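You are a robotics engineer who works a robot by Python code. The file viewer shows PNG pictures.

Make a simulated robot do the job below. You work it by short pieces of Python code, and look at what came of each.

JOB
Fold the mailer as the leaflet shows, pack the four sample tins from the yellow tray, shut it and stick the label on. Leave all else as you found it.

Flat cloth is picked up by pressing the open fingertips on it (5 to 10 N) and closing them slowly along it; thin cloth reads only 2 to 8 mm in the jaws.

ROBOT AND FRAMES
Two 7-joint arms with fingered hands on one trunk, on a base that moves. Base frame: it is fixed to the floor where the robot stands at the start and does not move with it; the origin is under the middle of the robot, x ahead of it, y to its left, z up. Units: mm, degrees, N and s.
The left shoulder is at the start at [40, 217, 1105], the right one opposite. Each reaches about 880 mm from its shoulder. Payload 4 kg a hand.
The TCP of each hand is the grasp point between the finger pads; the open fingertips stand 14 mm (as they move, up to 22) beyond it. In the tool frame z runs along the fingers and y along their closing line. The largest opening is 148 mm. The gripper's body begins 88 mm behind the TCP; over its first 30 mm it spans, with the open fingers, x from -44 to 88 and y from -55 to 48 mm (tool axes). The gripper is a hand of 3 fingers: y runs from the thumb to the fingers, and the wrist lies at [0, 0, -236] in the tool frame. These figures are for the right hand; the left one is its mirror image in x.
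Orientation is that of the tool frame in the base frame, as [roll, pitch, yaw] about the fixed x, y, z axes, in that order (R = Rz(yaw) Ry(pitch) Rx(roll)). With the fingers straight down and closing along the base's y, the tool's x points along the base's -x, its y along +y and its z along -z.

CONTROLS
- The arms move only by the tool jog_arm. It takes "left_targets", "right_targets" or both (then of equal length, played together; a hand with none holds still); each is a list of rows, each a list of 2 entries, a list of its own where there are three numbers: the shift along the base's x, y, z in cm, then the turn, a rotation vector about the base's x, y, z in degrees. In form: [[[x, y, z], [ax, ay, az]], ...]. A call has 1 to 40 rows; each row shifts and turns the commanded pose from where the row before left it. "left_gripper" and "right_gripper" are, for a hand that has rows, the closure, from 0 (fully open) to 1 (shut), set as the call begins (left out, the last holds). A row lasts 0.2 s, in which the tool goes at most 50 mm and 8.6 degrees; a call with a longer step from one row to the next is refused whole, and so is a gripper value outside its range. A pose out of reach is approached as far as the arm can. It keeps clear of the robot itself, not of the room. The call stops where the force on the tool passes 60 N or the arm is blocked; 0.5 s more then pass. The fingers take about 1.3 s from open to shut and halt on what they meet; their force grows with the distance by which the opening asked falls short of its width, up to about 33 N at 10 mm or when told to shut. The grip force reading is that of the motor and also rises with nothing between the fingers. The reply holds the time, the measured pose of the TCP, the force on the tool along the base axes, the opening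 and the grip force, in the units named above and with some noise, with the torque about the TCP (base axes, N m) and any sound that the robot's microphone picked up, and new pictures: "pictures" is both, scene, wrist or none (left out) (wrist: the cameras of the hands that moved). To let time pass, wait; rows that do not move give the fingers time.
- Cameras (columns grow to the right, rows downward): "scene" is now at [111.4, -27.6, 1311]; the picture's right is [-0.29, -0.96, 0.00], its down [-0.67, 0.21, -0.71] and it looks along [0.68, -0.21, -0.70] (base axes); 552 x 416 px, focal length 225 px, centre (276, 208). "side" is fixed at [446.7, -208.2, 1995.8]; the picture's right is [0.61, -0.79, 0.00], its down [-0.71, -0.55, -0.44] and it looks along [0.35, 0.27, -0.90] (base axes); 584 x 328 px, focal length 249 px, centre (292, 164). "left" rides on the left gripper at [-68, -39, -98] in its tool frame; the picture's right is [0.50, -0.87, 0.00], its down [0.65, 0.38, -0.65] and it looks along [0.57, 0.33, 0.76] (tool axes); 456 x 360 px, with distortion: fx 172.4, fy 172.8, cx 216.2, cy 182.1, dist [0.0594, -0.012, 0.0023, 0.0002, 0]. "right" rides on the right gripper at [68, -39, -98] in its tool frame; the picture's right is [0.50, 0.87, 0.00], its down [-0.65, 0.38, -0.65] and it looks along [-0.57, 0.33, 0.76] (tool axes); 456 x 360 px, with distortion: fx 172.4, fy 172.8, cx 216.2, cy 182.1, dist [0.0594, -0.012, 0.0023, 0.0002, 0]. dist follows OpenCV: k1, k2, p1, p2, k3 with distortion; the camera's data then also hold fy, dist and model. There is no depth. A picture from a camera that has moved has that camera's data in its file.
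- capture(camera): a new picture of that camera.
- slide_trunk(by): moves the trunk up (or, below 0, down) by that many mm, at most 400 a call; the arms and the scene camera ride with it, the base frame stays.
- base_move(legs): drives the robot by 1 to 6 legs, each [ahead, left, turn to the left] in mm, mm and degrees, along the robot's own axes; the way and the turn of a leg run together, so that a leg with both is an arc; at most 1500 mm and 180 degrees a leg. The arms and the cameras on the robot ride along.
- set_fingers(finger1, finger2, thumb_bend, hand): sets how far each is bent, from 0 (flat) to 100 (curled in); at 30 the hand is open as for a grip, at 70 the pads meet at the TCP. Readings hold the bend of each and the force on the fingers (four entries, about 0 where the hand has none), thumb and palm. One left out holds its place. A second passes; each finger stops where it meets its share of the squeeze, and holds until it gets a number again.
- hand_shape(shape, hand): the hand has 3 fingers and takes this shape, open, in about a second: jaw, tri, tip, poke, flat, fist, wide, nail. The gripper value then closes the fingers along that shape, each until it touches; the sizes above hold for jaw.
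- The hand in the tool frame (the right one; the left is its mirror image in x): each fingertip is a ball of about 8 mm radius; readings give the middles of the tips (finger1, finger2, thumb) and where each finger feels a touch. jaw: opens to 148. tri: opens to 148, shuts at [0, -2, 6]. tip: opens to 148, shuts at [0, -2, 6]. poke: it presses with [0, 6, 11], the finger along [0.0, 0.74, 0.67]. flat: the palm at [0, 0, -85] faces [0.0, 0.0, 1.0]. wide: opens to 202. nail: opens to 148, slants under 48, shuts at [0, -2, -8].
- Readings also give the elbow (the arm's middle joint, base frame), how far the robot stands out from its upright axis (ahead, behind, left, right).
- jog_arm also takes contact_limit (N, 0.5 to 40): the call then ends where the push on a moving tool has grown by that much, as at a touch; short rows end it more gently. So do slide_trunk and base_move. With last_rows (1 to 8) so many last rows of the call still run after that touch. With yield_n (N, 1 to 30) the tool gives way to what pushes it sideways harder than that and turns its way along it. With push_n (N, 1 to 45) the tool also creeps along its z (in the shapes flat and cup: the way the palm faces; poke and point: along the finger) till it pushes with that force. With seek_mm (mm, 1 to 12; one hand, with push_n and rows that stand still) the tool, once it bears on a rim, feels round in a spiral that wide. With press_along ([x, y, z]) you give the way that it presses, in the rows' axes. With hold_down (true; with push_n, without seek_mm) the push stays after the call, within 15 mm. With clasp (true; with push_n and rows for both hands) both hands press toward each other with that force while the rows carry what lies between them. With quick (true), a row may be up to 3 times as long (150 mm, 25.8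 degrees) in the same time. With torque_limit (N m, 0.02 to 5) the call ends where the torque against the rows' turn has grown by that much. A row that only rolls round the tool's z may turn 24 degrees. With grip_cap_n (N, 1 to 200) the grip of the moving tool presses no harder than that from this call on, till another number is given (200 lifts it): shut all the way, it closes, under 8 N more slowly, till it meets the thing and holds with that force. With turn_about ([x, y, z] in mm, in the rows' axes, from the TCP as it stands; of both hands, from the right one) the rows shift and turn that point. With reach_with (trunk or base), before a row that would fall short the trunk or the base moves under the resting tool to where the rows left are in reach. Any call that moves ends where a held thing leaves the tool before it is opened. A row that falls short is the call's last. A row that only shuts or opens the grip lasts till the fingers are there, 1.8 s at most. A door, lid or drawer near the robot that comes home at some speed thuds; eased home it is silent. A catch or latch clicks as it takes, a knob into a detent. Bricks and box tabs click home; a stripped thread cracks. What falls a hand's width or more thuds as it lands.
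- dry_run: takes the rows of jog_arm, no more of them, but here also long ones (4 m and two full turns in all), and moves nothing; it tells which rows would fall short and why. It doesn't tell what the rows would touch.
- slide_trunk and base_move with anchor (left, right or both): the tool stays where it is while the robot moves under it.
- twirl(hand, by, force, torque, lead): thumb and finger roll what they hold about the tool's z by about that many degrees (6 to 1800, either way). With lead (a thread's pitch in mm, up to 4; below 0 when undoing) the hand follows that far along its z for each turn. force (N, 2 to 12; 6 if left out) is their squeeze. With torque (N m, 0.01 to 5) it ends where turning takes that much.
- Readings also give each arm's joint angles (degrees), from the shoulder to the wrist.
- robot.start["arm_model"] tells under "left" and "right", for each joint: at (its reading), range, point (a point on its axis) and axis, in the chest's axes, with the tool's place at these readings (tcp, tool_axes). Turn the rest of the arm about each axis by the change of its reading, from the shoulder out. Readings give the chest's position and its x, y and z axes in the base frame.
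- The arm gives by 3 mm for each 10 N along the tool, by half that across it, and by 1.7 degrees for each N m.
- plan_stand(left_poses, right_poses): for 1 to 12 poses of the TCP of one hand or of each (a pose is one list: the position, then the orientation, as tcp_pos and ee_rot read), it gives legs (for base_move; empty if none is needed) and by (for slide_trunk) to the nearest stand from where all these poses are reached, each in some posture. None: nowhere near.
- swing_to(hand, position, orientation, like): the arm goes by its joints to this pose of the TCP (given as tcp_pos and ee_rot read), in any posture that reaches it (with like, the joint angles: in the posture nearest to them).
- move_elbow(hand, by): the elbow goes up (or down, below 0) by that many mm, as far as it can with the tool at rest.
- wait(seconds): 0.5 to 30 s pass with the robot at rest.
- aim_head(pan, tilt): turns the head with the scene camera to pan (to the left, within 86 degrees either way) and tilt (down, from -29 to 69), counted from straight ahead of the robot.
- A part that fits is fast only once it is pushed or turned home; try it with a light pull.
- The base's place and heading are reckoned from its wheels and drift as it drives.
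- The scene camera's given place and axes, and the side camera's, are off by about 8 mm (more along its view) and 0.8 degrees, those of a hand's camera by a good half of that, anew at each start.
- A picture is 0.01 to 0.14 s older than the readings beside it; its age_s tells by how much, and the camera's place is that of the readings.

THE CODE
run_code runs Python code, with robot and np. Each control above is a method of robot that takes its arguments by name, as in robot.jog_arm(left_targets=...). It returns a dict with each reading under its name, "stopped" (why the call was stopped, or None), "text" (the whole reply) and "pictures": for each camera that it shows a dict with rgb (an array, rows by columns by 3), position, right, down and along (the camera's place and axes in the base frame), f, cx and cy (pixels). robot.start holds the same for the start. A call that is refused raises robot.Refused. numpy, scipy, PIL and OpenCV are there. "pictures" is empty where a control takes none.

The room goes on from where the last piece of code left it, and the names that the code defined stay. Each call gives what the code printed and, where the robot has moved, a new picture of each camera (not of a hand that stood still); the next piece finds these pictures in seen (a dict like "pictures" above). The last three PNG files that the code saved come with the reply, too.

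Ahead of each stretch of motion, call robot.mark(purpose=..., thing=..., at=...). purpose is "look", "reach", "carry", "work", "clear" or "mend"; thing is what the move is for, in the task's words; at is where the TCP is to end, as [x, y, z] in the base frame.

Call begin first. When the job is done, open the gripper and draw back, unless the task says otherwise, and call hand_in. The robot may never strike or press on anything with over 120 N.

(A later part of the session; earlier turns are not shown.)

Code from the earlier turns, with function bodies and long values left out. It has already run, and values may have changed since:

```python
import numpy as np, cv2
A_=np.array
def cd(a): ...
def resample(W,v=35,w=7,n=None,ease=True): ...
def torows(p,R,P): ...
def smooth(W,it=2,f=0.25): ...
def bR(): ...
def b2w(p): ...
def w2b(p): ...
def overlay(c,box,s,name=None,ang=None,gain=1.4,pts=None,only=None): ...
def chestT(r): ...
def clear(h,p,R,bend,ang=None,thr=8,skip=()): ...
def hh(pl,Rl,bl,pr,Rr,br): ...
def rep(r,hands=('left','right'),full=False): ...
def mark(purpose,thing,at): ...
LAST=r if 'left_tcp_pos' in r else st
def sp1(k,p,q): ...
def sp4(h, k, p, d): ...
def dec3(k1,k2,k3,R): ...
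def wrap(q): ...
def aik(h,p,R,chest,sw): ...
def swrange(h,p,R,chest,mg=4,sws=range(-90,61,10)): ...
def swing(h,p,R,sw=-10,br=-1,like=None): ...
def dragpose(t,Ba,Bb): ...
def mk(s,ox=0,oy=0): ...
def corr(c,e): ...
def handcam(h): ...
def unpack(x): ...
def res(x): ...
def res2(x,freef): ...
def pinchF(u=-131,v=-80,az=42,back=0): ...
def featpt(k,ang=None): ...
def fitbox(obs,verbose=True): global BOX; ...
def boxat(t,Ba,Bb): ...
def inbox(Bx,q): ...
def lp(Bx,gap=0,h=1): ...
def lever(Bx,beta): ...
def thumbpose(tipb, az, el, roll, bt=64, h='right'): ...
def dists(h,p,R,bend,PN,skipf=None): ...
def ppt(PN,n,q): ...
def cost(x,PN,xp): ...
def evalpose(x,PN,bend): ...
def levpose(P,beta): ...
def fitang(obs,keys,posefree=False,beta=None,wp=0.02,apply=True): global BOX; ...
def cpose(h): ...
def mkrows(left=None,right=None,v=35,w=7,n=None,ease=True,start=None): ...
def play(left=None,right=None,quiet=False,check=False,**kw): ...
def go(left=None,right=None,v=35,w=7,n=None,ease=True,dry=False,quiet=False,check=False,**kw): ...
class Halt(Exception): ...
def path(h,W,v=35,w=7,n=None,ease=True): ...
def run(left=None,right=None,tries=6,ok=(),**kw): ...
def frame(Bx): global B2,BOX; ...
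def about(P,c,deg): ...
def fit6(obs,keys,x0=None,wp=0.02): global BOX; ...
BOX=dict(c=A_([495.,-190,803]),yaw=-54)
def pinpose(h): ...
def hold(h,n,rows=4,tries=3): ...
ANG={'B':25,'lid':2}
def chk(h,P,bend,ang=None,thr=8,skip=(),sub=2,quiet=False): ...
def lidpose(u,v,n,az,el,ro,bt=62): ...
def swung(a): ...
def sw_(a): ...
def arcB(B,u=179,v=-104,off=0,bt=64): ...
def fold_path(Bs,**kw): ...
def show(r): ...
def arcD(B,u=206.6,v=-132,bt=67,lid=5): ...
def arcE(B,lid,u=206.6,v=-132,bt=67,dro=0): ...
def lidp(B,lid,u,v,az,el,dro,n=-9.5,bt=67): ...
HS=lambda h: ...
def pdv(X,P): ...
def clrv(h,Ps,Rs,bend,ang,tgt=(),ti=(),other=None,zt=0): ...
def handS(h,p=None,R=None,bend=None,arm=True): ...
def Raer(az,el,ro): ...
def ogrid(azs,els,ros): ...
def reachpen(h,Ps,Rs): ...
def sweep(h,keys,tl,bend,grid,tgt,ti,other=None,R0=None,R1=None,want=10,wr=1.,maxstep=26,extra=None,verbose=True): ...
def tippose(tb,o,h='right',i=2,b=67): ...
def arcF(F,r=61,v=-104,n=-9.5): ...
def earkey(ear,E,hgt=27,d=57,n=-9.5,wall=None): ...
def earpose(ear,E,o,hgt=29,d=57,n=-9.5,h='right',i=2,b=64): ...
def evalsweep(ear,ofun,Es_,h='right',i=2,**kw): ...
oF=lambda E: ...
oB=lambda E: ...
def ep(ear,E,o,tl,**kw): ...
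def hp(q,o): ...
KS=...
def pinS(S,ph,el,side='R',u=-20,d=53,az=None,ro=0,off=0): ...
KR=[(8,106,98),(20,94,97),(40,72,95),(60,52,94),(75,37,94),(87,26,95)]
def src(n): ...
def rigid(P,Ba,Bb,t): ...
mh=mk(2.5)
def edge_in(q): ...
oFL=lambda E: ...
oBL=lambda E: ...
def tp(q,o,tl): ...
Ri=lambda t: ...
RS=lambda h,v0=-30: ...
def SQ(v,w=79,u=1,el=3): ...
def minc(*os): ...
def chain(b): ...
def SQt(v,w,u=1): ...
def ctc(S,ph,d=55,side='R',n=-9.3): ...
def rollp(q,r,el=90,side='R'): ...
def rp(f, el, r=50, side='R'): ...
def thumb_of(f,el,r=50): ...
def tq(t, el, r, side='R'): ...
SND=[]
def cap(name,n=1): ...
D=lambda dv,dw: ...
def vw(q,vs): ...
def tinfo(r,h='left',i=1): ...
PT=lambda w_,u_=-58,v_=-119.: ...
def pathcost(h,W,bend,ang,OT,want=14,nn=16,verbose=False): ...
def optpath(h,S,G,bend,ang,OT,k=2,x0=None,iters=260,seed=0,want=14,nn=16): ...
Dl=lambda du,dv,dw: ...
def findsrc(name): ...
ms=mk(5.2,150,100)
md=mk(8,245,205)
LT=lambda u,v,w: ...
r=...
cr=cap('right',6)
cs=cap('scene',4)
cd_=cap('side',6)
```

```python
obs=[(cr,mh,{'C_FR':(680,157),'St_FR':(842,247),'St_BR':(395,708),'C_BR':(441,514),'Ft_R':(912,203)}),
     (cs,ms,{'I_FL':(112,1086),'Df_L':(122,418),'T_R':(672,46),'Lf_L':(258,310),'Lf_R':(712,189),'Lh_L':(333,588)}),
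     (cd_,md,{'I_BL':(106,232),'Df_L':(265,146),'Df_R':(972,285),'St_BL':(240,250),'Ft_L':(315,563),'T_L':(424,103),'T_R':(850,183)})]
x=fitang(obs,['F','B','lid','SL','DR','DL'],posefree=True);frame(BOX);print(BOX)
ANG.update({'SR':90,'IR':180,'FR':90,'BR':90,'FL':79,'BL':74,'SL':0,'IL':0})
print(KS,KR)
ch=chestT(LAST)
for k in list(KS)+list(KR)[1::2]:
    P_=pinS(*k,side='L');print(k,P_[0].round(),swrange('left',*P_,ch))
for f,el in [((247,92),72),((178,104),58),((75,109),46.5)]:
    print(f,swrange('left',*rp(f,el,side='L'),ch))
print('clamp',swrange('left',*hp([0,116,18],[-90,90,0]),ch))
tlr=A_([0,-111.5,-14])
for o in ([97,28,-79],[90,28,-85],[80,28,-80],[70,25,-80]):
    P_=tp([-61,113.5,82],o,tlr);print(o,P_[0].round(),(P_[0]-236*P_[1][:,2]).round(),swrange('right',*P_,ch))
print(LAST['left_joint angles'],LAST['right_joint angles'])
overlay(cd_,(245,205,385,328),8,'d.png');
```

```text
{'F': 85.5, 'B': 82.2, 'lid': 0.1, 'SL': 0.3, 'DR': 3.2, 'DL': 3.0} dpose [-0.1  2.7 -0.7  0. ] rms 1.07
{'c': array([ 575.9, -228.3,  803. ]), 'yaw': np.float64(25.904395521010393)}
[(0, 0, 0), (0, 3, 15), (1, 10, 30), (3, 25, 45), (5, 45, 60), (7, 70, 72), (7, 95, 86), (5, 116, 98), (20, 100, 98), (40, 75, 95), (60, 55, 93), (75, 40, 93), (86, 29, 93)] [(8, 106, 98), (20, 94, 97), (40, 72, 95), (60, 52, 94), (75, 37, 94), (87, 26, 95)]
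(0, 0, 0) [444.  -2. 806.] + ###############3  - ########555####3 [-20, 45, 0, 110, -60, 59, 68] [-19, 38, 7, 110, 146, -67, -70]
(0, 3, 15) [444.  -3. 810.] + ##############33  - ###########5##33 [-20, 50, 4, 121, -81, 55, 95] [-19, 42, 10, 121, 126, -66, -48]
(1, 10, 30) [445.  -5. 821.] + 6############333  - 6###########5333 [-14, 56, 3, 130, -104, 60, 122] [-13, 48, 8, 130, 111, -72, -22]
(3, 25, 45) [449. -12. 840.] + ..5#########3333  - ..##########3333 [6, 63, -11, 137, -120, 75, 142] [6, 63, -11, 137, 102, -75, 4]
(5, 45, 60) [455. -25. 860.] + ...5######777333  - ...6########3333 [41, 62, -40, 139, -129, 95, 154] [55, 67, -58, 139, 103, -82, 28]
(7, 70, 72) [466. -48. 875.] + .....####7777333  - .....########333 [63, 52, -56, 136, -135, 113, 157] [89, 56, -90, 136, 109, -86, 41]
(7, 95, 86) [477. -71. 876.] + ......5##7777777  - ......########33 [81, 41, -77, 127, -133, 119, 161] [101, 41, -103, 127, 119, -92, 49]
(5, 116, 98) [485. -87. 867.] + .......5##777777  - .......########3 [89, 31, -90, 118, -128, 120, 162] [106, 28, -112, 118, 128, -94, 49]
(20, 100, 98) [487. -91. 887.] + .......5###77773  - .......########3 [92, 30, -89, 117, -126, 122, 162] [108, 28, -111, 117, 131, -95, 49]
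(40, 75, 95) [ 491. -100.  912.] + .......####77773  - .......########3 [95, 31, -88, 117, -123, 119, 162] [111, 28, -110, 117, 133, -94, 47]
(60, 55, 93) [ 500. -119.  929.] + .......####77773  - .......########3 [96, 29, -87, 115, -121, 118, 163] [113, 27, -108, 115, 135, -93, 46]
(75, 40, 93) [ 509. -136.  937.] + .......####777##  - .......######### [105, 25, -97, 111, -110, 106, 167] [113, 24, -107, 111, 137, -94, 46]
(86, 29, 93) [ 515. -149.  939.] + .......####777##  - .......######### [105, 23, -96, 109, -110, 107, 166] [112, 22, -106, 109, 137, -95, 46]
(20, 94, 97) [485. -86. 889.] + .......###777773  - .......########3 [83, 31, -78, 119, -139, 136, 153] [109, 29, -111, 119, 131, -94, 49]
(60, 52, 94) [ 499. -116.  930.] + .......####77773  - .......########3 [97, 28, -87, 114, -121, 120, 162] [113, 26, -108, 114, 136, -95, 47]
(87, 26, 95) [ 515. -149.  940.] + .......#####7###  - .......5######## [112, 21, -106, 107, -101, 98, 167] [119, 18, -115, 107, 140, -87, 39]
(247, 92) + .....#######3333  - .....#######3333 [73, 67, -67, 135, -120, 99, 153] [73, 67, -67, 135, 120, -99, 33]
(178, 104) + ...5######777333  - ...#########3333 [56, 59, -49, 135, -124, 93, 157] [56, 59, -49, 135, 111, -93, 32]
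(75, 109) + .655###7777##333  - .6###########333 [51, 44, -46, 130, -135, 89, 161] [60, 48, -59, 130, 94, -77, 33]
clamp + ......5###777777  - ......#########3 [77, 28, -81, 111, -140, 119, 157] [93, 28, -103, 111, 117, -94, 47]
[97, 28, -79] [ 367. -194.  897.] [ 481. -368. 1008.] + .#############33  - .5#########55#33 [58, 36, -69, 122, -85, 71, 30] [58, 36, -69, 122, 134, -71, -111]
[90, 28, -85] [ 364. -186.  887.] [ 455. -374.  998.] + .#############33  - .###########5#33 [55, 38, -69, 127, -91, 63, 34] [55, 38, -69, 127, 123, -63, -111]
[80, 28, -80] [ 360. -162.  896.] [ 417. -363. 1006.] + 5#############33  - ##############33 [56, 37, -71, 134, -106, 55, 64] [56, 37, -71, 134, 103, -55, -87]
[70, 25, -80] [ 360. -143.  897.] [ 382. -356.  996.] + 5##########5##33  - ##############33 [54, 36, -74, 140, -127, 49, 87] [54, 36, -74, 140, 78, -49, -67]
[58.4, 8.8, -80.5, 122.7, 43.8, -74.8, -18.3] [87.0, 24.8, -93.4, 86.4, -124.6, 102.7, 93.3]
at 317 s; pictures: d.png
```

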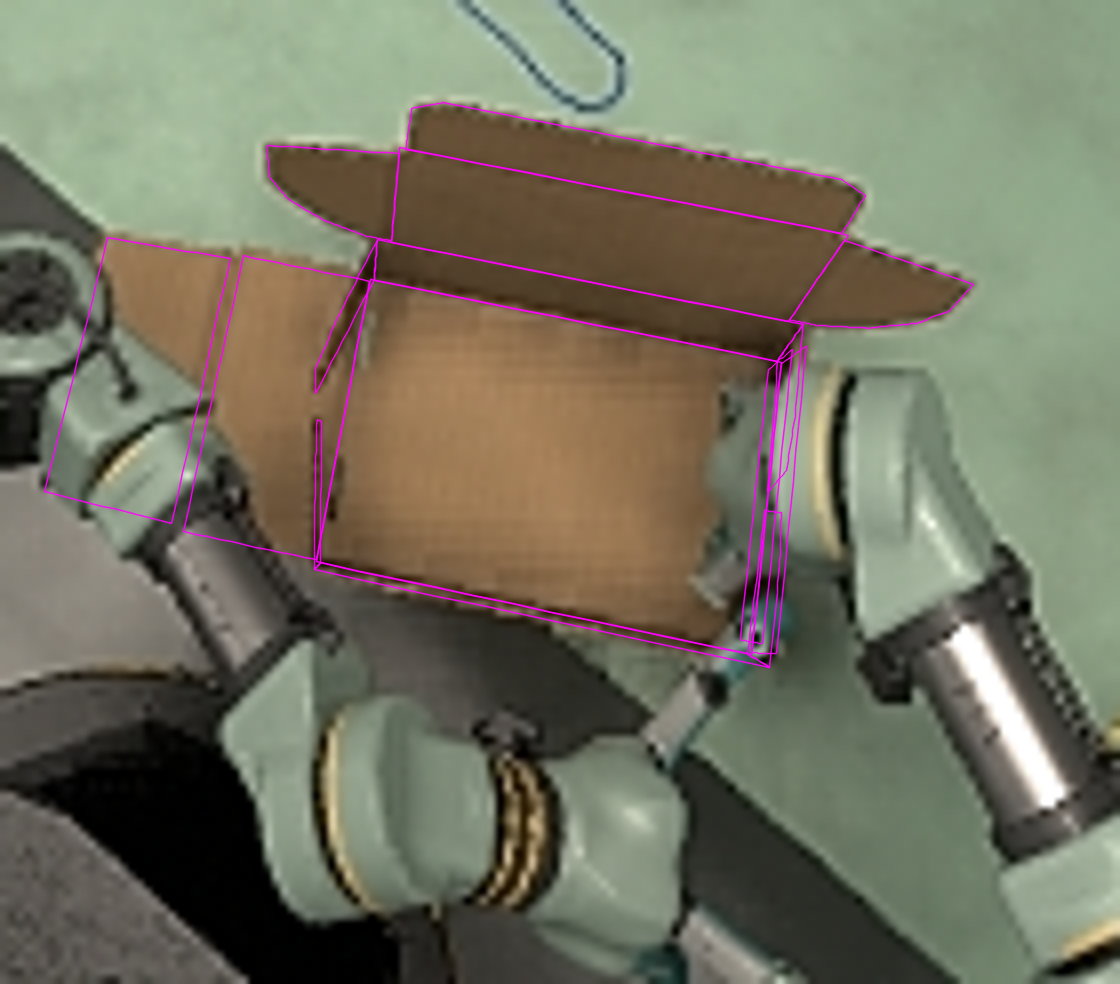

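```python
bL=(48,48,48)
KD=[((245,-27),-22),((247,22),-5),((225,73),13),((185,111),32),((143,127),44),((110,126),46),((88,117),46.5),((75,109),46.5)]
for f,el in KD:
    P_=rp(f,el,side='L');S_=min(90,max(0,np.degrees(np.arctan2(f[1],f[0]-119.5))));ph=10 if f[0]>130 else np.interp(f[0],[75,110,130],[69,32,10])
    print(f,el,swrange('left',*P_,ch),clear('left',*P_,bL,{**ANG,'SL':S_-3 if S_<90 else 90,'IL':ph if S_>0 else 0,'FL':88,'BL':88},thr=14),hh(*P_,bL,*RS(0),(42,42,42))[0])
pc,Rc=cpose('left');tl2=A_([0.3,-111.1,-13.9]);t0=w2b(pc+Rc@tl2);print(t0)
U=[(pc+[0,0,dz],Rc) for dz in (8,20,32,42)]
G=rp(KD[0][0],-22,side='L')
WL=[U[-1],(U[-1][0]+bR()@[-8,30,14],Rc),(b2w([-165,60,115]),Raer(-96,22,58)),(b2w([-90,250,70]),Raer(-92,4,24)),rp((318,10),-12,side='L'),rp((300,-36),-22,side='L'),G]
PL=resample(smooth(WL),38,7.5);n=len(PL);print(n)
chk('left',PL[2:],bL,thr=16);chk('left',PL[:4],(30,20,20),thr=16)
pr,Rr=cpose('right')
WR=[(pr,Rr),(pr+[0,0,55],Rr),hp([0,-100,100],[90,90,0]),hp([0,-40,100],[90,90,0]),RS(40),RS(6)]
PR=[(pr,Rr)]*3+resample(smooth(WR),30,7,n-3)
chk('right',PR[3:],(42,42,42),thr=12)
print([hh(*a,(30,20,20) if i<3 else bL,*b_,(42,42,42))[0] for i,(a,b_) in enumerate(zip(PL,PR))])
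print(robot.dry_run(left_targets=torows(*cpose('left'),U+PL),right_targets=torows(pr,Rr,[(pr,Rr)]*4+PR))['text'])
```

```text
(245, -27) -22 + ################  - ##5555555####### [0, 42, -32, 78, -29, 82, 19] [19, 52, -72, 78, -132, -87, -134] {'IL:f0.2': 10.9, 'IL:tip0': 9.6, 'IL:f1.2': 10.9, 'IL:tip1': 9.6, 'table:f1.1': 11.9, 'table:f1.2': 2.5, 'table:tip1': 0.8} 219
(247, 22) -5 + ###############3  - #######5555####3 [-14, 45, -7, 103, -51, 61, 58] [-13, 32, 8, 103, 148, -76, -69] {'IL:f0.1': 0.5, 'IL:f0.2': -7.5, 'IL:tip0': -9.0, 'IL:f1.1': 0.5, 'IL:f1.2': -7.5, 'IL:tip1': -9.0} 222
(225, 73) 13 + #############333  - ##########55#333 [-12, 47, 5, 123, -87, 60, 105] [-10, 40, 11, 123, 123, -71, -36] {'IL:f0.1': 3.3, 'IL:f0.2': -7.7, 'IL:tip0': -8.1, 'IL:f1.1': 3.3, 'IL:f1.2': -7.7, 'IL:tip1': -8.1} 200
(185, 111) 32 + 5###########3333  - 6###########3333 [13, 56, -10, 134, -114, 71, 142] [13, 56, -10, 134, 106, -71, 1] {'IL:f0.1': 5.6, 'IL:f0.2': -7.8, 'IL:tip0': -7.5, 'IL:f1.1': 5.6, 'IL:f1.2': -7.8, 'IL:tip1': -7.5} 166
(143, 127) 44 + ..5######7773333  - ..##########3333 [42, 54, -32, 135, -125, 87, 156] [51, 60, -46, 135, 101, -74, 23] {'IL:f0.1': 8.5, 'IL:f0.2': -7.9, 'IL:tip0': -6.7, 'IL:f1.1': 8.5, 'IL:f1.2': -7.9, 'IL:tip1': -6.7} 125
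(110, 126) 46 + ..5#####777##333  - ..###########333 [49, 49, -40, 133, -130, 89, 159] [59, 54, -54, 133, 99, -77, 30] {'IL:f0.2': 6.6, 'IL:tip0': 1.1, 'IL:f1.2': 6.6, 'IL:tip1': 1.1} 93
(88, 117) 46.5 + ..5####7777##333  - ..###########333 [51, 45, -44, 131, -133, 90, 161] [60, 50, -57, 131, 96, -78, 32] {'FL:tip2': 10.0, 'BL:tip2': 11.5, 'SL:f2.2': 12.3, 'SL:tip2': 8.1, 'IL:f0.2': 2.7, 'IL:tip0': -3.0, 'IL:f1.2': 2.7, 'IL:tip1': -3.0} 71
(75, 109) 46.5 + .655###7777##333  - .6###########333 [51, 44, -46, 130, -135, 89, 161] [60, 48, -59, 130, 94, -77, 33] {'FL:f2.2': 2.4, 'FL:tip2': -0.2, 'BL:f2.2': 4.5, 'BL:tip2': 2.1, 'SL:f2.2': -0.7, 'SL:tip2': -4.9, 'IL:f0.2': 1.2, 'IL:tip0': -4.2, 'IL:f1.2': 1.2, 'IL:tip1': -4.2} 60
[ -60.8 -116.7   53. ]
18
  chk left 16 {'IL:f2.2': (-9.3, 9.0), 'IL:tip2': (-6.8, 9.0), 'IL:f2.1': (-3.8, 9.0), 'table:tip1': (0.8, 15.0), 'table:f1.2': (2.5, 15.0), 'table:f1.1': (11.9, 15.0), 'F:f2.2': (13.1, 4.5), 'FL:f2.2': (13.1, 4.5), 'F:f2.1': (14.0, 4.0), 'FL:f2.1': (14.2, 4.0), 'F:tip2': (14.5, 4.5), 'FL:tip2': (14.7, 4.5), 'IL:tip1': (15.8, 12.5), 'IL:tip0': (15.9, 15.0)}
  chk left 4 {'F:tip2': (0.7, 3.0), 'F:f2.2': (3.8, 3.0)}
  chk right 15 {'base:tip0': (-1.1, 14.0), 'base:tip1': (-1.1, 14.0), 'base:tip2': (-1.1, 14.0), 'table:tip0': (1.6, 14.0), 'table:tip2': (1.6, 14.0), 'table:tip1': (1.6, 14.0), 'base:f0.2': (4.7, 14.0), 'base:f1.2': (4.7, 14.0), 'base:f2.2': (4.7, 14.0), 'IR:tip2': (4.8, 8.5), 'table:f0.2': (7.4, 14.0), 'table:f1.2': (7.4, 14.0), 'table:f2.2': (7.4, 14.0), 'SR:tip2': (8.5, 7.5), 'IR:f2.2': (8.5, 9.5)}
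[30, 32, 52, 94, 118, 146, 170, 188, 204, 220, 235, 249, 265, 279, 290, 280, 243, 221]
left hand would fall short: row 8, 9, 10, 11, 12, 13 (row 8: joint 4 at its end (1 is at the shoulder); short by 14.0 mm and 2.0 degrees; another posture of the arm reaches the last pose; with reach_with the robot looks for a place from which the rows are in reach)
left fingertips at the last pose, as now bent (base frame): [[388.0, -34.0, 791.0], [538.0, 63.0, 805.0], [483.0, -39.0, 640.0]]
right fingertips at the last pose, as now bent (base frame): [[563.0, -249.0, 826.0], [597.0, -235.0, 820.0], [593.0, -267.0, 820.0]]
at 317 s; pictures: scene, side
```

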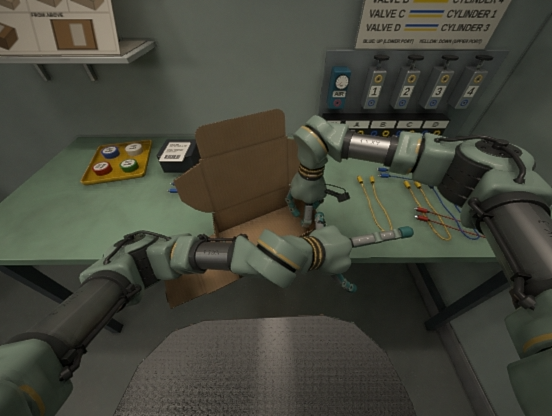

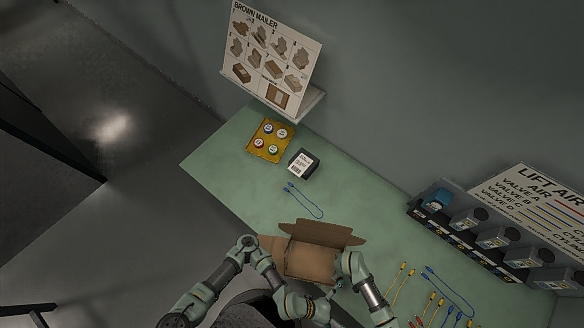

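```python
def rpL(f,el,u=0,r=50): return rollp([u,f[0],f[1]],r,el,'L')
G=rpL((252,-25),-22,-16)
WL=[U[-1],(U[-1][0]+bR()@[0,25,22],Raer(-97,24,74)),(b2w([-128,35,150]),Raer(-95,10,48)),(b2w([-65,225,130]),Raer(-92,0,16)),rpL((322,30),-12,-22),rpL((312,-34),-22,-16),G]
PL=resample(smooth(WL),38,7.5);n=len(PL);print(n)
chk('left',PL[1:],bL,thr=18);chk('left',PL[:4],(30,20,20),thr=16)
WR=[(pr,Rr),(pr+[0,0,60],Rr),hp([0,-104,106],[90,90,0]),hp([0,-36,106],[90,90,0]),RS(40),RS(6)]
PR=[(pr,Rr)]*3+resample(smooth(WR),30,7,n-3)
chk('right',PR[3:-1],(42,42,42),thr=12)
print([hh(*a,(30,20,20) if i<3 else bL,*b_,(42,42,42))[0] for i,(a,b_) in enumerate(zip(PL,PR))])
KD2=[rpL((250,22),-5,-14),rpL((226,73),13,-8),rpL((185,111),32,-2),rpL((143,127),44),rpL((110,126),46),rpL((88,117),46.5),rpL((75,109),46.5)]
PD=resample(smooth([G]+KD2),20,7)
print(robot.dry_run(left_targets=torows(*cpose('left'),U+PL),right_targets=torows(pr,Rr,[(pr,Rr)]*4+PR))['text'])
print(robot.dry_run(left_targets=torows(*cpose('left'),U[-1:]+PL+PD[1::2]))['text'])
```

```text
19
  chk left 18 {'IL:tip2': (-6.6, 12.0), 'IL:f2.2': (-5.0, 12.0), 'IL:f2.1': (9.2, 11.5), 'IL:tip0': (13.9, 17.0), 'IL:tip1': (13.9, 17.0), 'FL:tip2': (14.7, 6.5), 'IL:f0.2': (15.4, 17.0), 'IL:f1.2': (15.4, 17.0), 'FL:f2.2': (16.0, 6.5), 'F:tip2': (17.4, 6.5), 'F:f2.2': (17.5, 6.0)}
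  chk left 4 {}
  chk right 15 {'base:tip0': (6.9, 14.0), 'base:tip1': (6.9, 14.0), 'base:tip2': (6.9, 14.0), 'table:tip0': (9.6, 14.0), 'table:tip1': (9.6, 14.0), 'table:tip2': (9.6, 14.0), 'IR:tip2': (9.9, 9.5), 'IR:f2.2': (11.7, 10.5)}
[23, 23, 35, 73, 91, 117, 146, 174, 194, 211, 228, 244, 256, 270, 286, 296, 283, 244, 224]
left hand would fall short: row 10, 11 (row 10: joint 4 at its end (1 is at the shoulder); short by 24.0 mm and 4.0 degrees; another posture of the arm reaches the last pose; with reach_with the robot looks for a place from which the rows are in reach)
left fingertips at the last pose, as now bent (base frame): [[371.0, -35.0, 793.0], [520.0, 62.0, 807.0], [466.0, -39.0, 642.0]]
right fingertips at the last pose, as now bent (base frame): [[562.0, -249.0, 826.0], [597.0, -235.0, 820.0], [593.0, -266.0, 820.0]]
left hand would fall short: row 7, 8, 9 (row 7: joint 4 at its end (1 is at the shoulder); short by 25.0 mm and 4.0 degrees; another posture of the arm reaches the last pose; with reach_with the robot looks for a place from which the rows are in reach)
left fingertips at the last pose, as now bent (base frame): [[469.0, -199.0, 934.0], [630.0, -127.0, 960.0], [490.0, -52.0, 837.0]]
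at 317 s; pictures: scene, side
```

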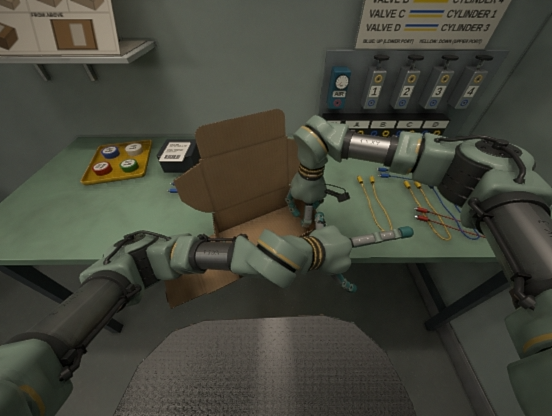

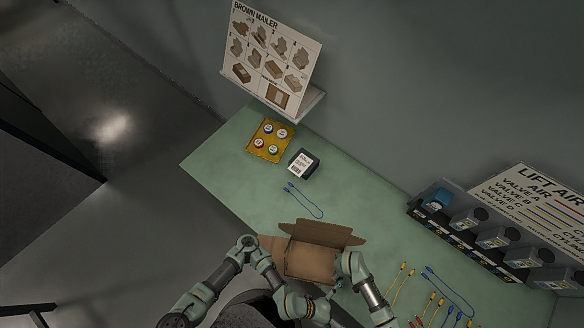

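```python
cp,CR=chestT(LAST);shL=cp+CR@A_([36,217,-2.])
WL=[U[-1],(U[-1][0]+bR()@[0,25,22],Raer(-100,24,74)),(b2w([-122,30,152]),Raer(-110,8,48)),(b2w([-60,210,140]),Raer(-102,-2,18)),rpL((335,95),-8,-28),rpL((326,-32),-22,-16),G]
PL=resample(smooth(WL),38,7.5);n=len(PL);print(n)
print([round(np.linalg.norm(p-236*R[:,2]-shL)) for p,R in PL])
chk('left',PL[1:],bL,thr=18);chk('left',PL[:4],(30,20,20),thr=16)
PR=[(pr,Rr)]*3+resample(smooth(WR),30,7,n-3)
print([hh(*a,(30,20,20) if i<3 else bL,*b_,(42,42,42))[0] for i,(a,b_) in enumerate(zip(PL,PR))])
print(robot.dry_run(left_targets=torows(*cpose('left'),U+PL),right_targets=torows(pr,Rr,[(pr,Rr)]*4+PR))['text'])
print(robot.dry_run(left_targets=torows(*cpose('left'),U[-1:]+PL+PD[1::2]))['text'])
```

```text
20
[361, 344, 333, 327, 323, 321, 321, 324, 329, 337, 350, 365, 384, 409, 441, 478, 515, 541, 537, 533]
  chk left 19 {'F:cam': (6.5, 3.0), 'FL:cam': (7.0, 3.0), 'IL:tip0': (13.9, 18.0), 'IL:tip1': (13.9, 18.0), 'IL:f0.2': (15.4, 18.0), 'IL:f1.2': (15.4, 18.0)}
  chk left 4 {'F:cam': (9.9, 3.0)}
[21, 22, 25, 66, 80, 104, 134, 164, 191, 212, 232, 251, 270, 286, 300, 305, 300, 282, 244, 224]
every row is in reach
left fingertips at the last pose, as now bent (base frame): [[371.0, -35.0, 793.0], [520.0, 62.0, 807.0], [466.0, -39.0, 642.0]]
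right fingertips at the last pose, as now bent (base frame): [[563.0, -249.0, 826.0], [597.0, -235.0, 820.0], [593.0, -266.0, 820.0]]
every row is in reach
left fingertips at the last pose, as now bent (base frame): [[468.0, -200.0, 934.0], [630.0, -127.0, 960.0], [489.0, -52.0, 836.0]]
at 317 s; pictures: scene, side
```

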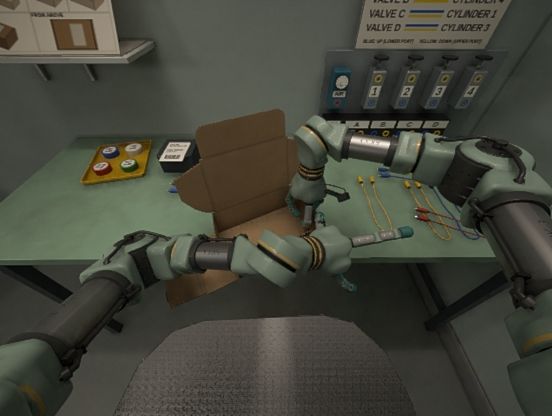

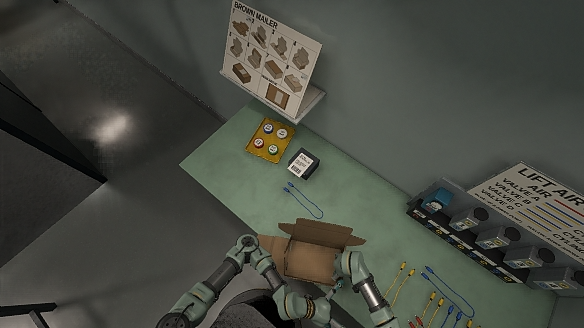

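```python
WL=[U[-1],(U[-1][0]+bR()@[-4,20,34],Raer(-100,24,74)),(b2w([-122,30,168]),Raer(-110,8,48)),(b2w([-60,210,145]),Raer(-102,-2,18)),rpL((335,95),-8,-28),rpL((326,-32),-22,-16),G]
PL=resample(smooth(WL),38,7.5);n=len(PL);PR=[(pr,Rr)]*3+resample(smooth(WR),30,7,n-3)
o=chk('left',PL[1:],bL,thr=18)
d=robot.dry_run(left_targets=torows(*cpose('left'),U+PL),right_targets=torows(pr,Rr,[(pr,Rr)]*4+PR))['text'];print(d[:120])
if minc(o)>10 and 'every row' in d:
    mark('clear','mailer right inner wall',U[-1][0])
    r=run(left=U)
    mark('reach','mailer left side wall',G[0])
    r=run(left=PL,right=PR,left_gripper=0.43,right_gripper=0.3,grip_cap_n=200,check=True)
    cs=cap('scene',3);cd_=cap('side',3);cl=cap('left',2)
    overlay(cs,(150,100,370,320),5.2,'s.png');overlay(cd_,(245,205,385,328),8,'d.png');overlay(cl,(0,0,456,360),2.5,'c.png');
```

```text
chk left 19 {'IL:tip0': (13.9, 18.0), 'IL:tip1': (13.9, 18.0), 'F:cam': (15.3, 3.0), 'IL:f0.2': (15.4, 18.0), 'IL:f1.2': (15.4, 18.0), 'FL:cam': (16.1, 3.0)}
every row is in reach
left fingertips at the last pose, as now bent (base frame): [[371.0, -35.0, 793.0], [520.0, 62.0, 
t 318.4 stopped: None
  left p [480.2, -425.2, 914.0] rot [158.3, -58.3, -42.5] F [0.0, -0.3, 0.3] T [-0.02, -0.03, 0.03] w 160.4 gf 0.1 bend [20.0, 0.0, 1.0] ff [0.1, 0.0, 0.0, 0.0, 0.0, 0.0]
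    q [61.7, 8.9, -77.6, 123.7, 51.2, -74.8, -13.8] elbow [453.3, 23.3, 943.3] tips(box) [[-230.8, -97.2, 48.4], [-216.9, -171.1, 211.2], [-64.0, -119.1, 96.2]]
  >> left joints allow a turn about the tool's z of: [250.0, -130.0]
   cmd-meas left [ 1.   2.  -1.1] 0.2
t 325.2 stopped: None
  left p [452.8, -12.5, 751.3] rot [68.1, 0.1, 25.9] F [0.5, -0.9, -0.9] T [0.01, -0.02, 0.0] w 83.8 gf 0.1 bend [47.0, 48.0, 47.0] ff [0.1, 0.0, 0.0, 0.0, 0.0, 0.1]
    q [7.8, 51.6, -56.8, 81.5, -9.6, 82.9, 1.2] elbow [176.7, 271.3, 863.9] tips(box) [[-60.0, 251.4, -26.4], [27.2, 252.8, -26.6], [-16.6, 223.3, -96.9]]
  right p [587.2, -254.3, 825.5] rot [179.7, -0.4, -154.2] F [-0.5, -0.3, -0.1] T [0.01, -0.01, -0.02] w 102.2 gf 0.0 bend [42.0, 42.0, 43.0] ff [0.0, 0.1, 0.1, 0.1, 0.0, 0.0]
    q [86.3, 17.3, -92.5, 92.1, -126.4, 104.5, 106.1] elbow [485.0, -514.2, 1082.2] tips(box) [[-53.1, 2.2, 16.2], [49.1, 1.0, 16.2], [-1.3, -87.9, 16.1]]
  >> left joints allow a turn about the tool's z of: [210.0, -220.0]
  >> right joints allow a turn about the tool's z of: [90.0, -280.0]
   cmd-meas left [0.3 0.5 1.3] 0.1
   cmd-meas right [ 0.9  0.8 -2.5] 0.5
at 325 s; pictures: scene, right, left, side, s.png, d.png, c.png
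```

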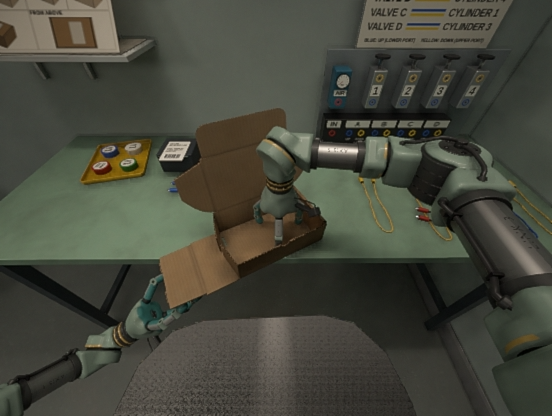

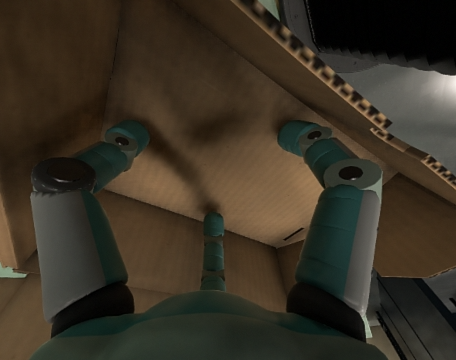

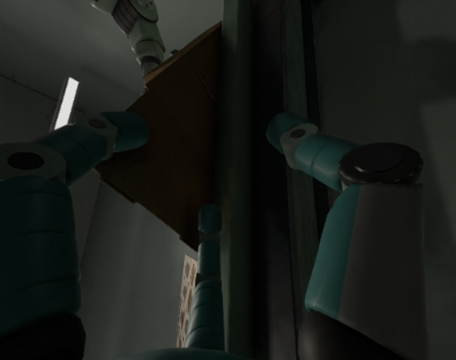

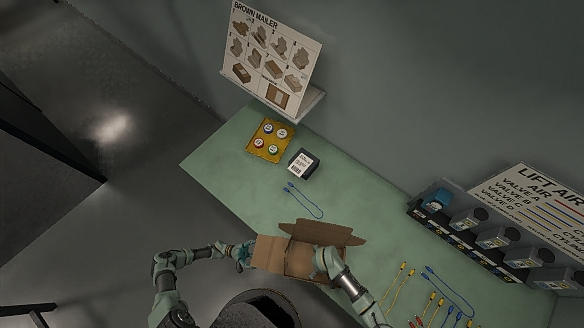

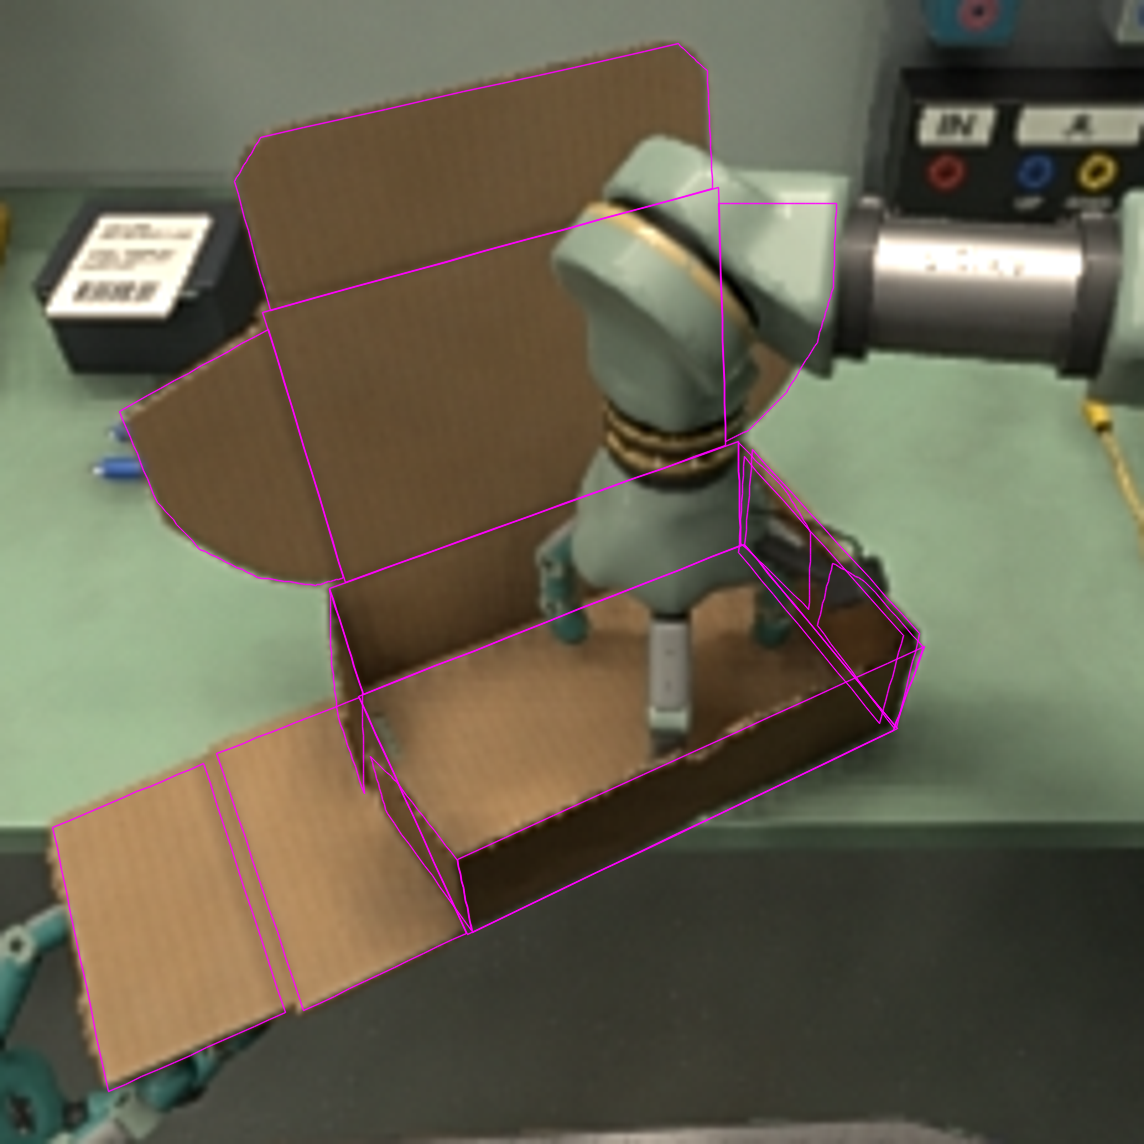

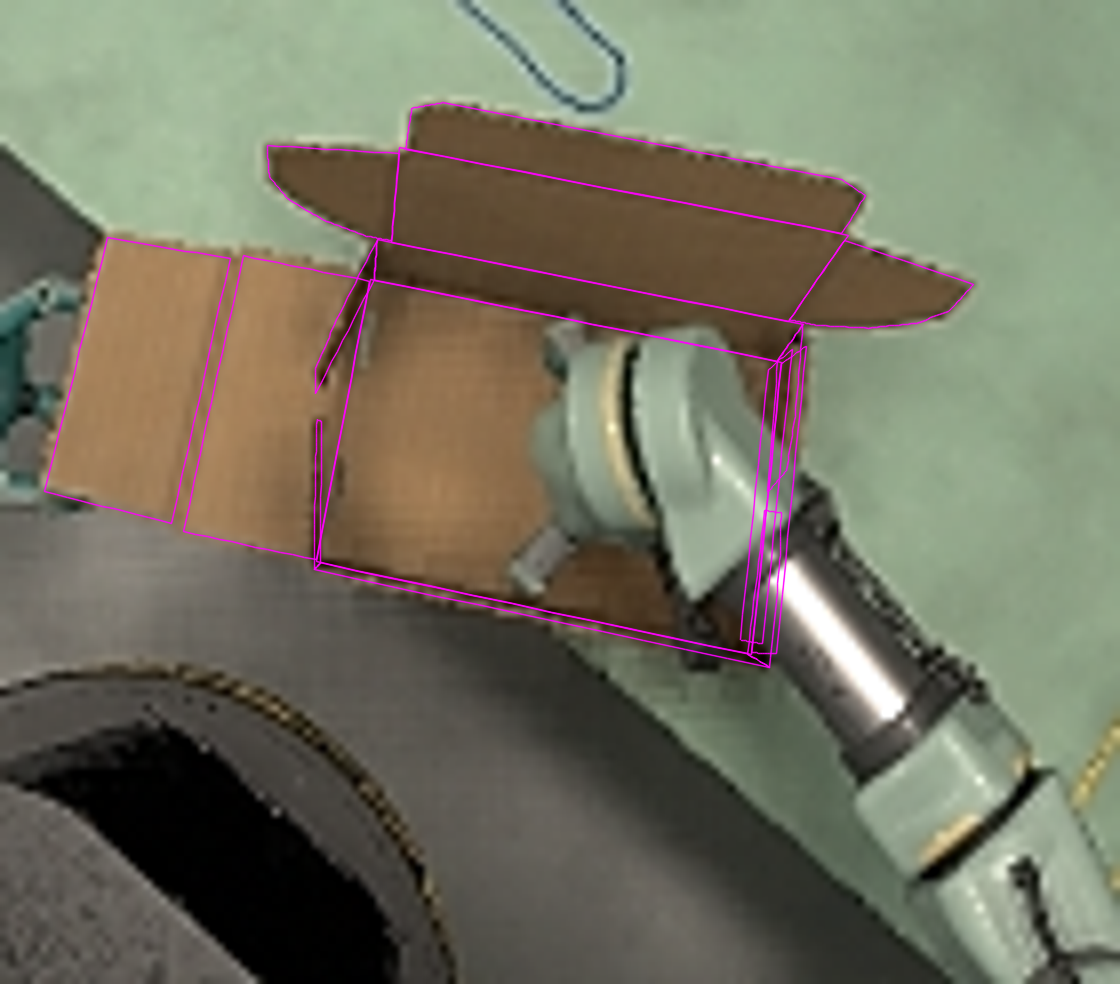

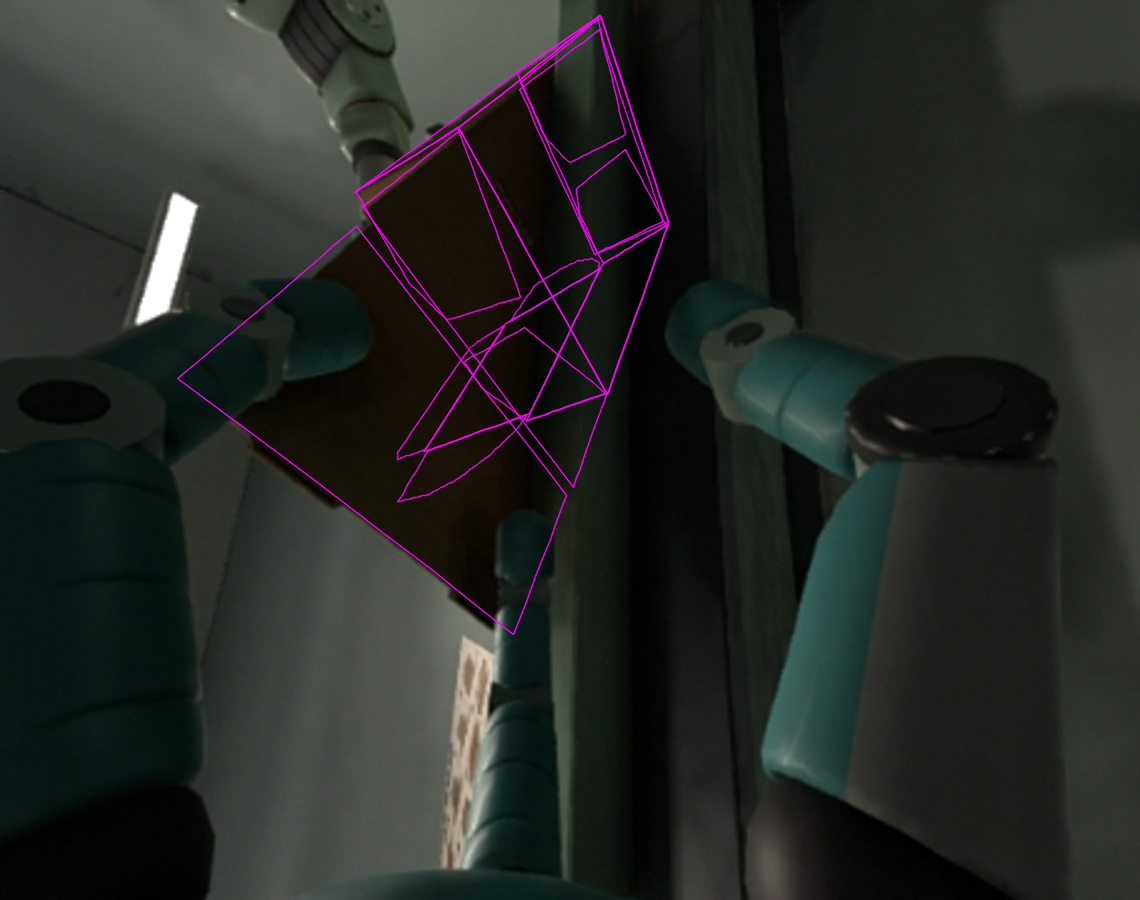

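```python
mark('work','mailer base',RS(0)[0])
r=run(right=[RS(2),RS(-2)],quiet=True)
r=hold('right',16)
P2=[tq((130,np.interp(e,[46,82],[57,55])),e,50,'L') for e in (52,58,64,70,76,82)]
P3=[tq((134,50),86,36,'L'),tq((132,44),90,36,'L'),hp([0,116,25],[-90,90,0])]
print(len(PD));print(robot.dry_run(left_targets=torows(*cpose('left'),PD+P2+P3))['text'])
```

```text
t 327.0 stopped: None
  right p [586.1, -253.6, 816.9] rot [179.8, 0.1, -154.0] F [-2.1, -1.2, 16.1] T [0.2, 0.11, -0.04] w 101.5 gf 0.0 bend [42.0, 42.0, 42.0] ff [6.9, 6.6, 0.0, 0.1, 3.1, 0.1]
    q [85.3, 17.2, -92.7, 91.6, -127.0, 103.5, 106.3] elbow [481.2, -516.1, 1078.1] tips(box) [[-54.1, 2.4, 8.1], [49.0, 2.5, 9.5], [-1.7, -87.0, 7.7]]
  >> left_mean force: [-0.02, -0.07, -0.27]
  >> right_mean force: [-0.73, -0.84, 9.75]
  >> right_still pressing with: 16
  >> right_touch: [[54.2, 30.9, 13.7], [-53.8, 30.4, 14.0], [0.1, -65.4, 13.8]]
  >> right joints allow a turn about the tool's z of: [90.0, -280.0]
15
every row is in reach
left fingertips at the last pose, as now bent (base frame): [[498.0, -168.0, 828.0], [575.0, -131.0, 829.0], [504.0, -81.0, 828.0]]
at 327 s; pictures: scene, right, side
```

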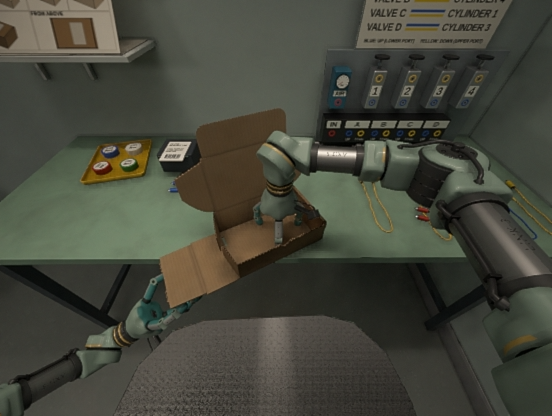

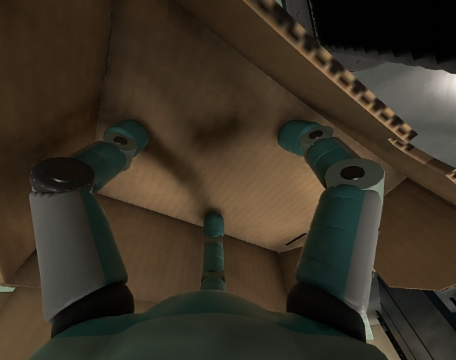

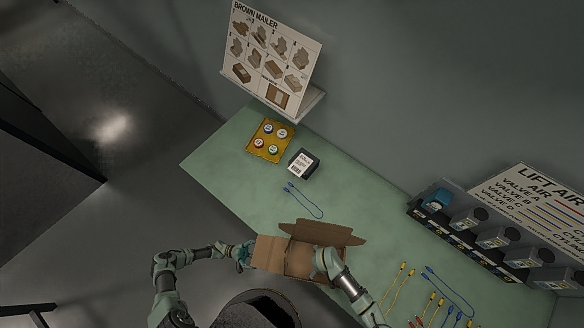

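```python
fq=lambda P_:w2b(P_[0]+P_[1]@A_([0,25,6.]))
print([fq(a)[1:].round().tolist() for a in PD])
k=min(range(len(PD)),key=lambda i:abs(fq(PD[i])[1]-186));print(k)
mark('work','mailer left side wall',PD[-1][0])
r=run(left=PD[:k+1],check=True);rep(r,['right'])
ANG.update({'SL':58,'IL':14})
cs=cap('scene',3);cd_=cap('side',3);cl=cap('left',2)
overlay(cs,(150,100,370,320),5.2,'s.png');overlay(cl,(0,0,456,360),2.5,'c.png',only=('base','F','B','SL','IL'),gain=2);
```

```text
[[252.0, -15.0], [251.0, 3.0], [247.0, 22.0], [241.0, 41.0], [233.0, 58.0], [222.0, 74.0], [209.0, 89.0], [194.0, 102.0], [177.0, 113.0], [159.0, 121.0], [140.0, 126.0], [120.0, 126.0], [101.0, 122.0], [83.0, 114.0], [75.0, 109.0]]
7
t 330.5 stopped: None
  left p [481.5, -40.5, 885.6] rot [117.3, -0.2, 25.8] F [-0.6, 1.2, -0.6] T [0.0, 0.02, 0.05] w 84.8 gf 0.0 bend [47.0, 47.0, 47.0] ff [0.0, 1.2, 0.1, 0.0, 0.1, 0.0]
    q [92.3, 78.4, -119.4, 133.2, -77.7, 10.9, 140.3] elbow [228.6, 352.9, 1098.2] tips(box) [[-46.6, 193.5, 101.6], [41.4, 192.5, 103.6], [-2.7, 228.3, 34.5]]
  >> left_touch: [-, [42.7, 30.6, 15.0], -]
  >> right_still pressing with: 16
  >> right_touch: [[54.8, 31.5, 15.7], [-57.8, 32.3, 14.0], [-2.0, -65.5, 14.0]]
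  >> left joints allow a turn about the tool's z of: [320.0, -120.0]
   cmd-meas left [-0.8  0.3 -0. ] 0.3
t 330.5 stopped: None
  right p [586.3, -253.6, 817.0] rot [179.7, -0.3, -154.0] F [-0.6, -2.0, 16.2] T [0.11, 0.25, 0.04] w 104.7 gf 0.1 bend [42.0, 40.0, 42.0] ff [8.0, 5.5, 0.0, 0.0, 2.8, 0.0]
    q [85.1, 17.1, -92.9, 91.1, -126.9, 103.5, 105.8] elbow [483.5, -514.5, 1076.5] tips(box) [[-53.7, 2.8, 8.3], [53.2, 4.0, 8.9], [-1.6, -87.1, 7.7]]
  >> left_touch: [-, [42.7, 30.6, 15.0], -]
  >> right_still pressing with: 16
  >> right_touch: [[54.8, 31.5, 15.7], [-57.8, 32.3, 14.0], [-2.0, -65.5, 14.0]]
  >> left joints allow a turn about the tool's z of: [320.0, -120.0]
at 331 s; pictures: scene, left, side, s.png, c.png
```

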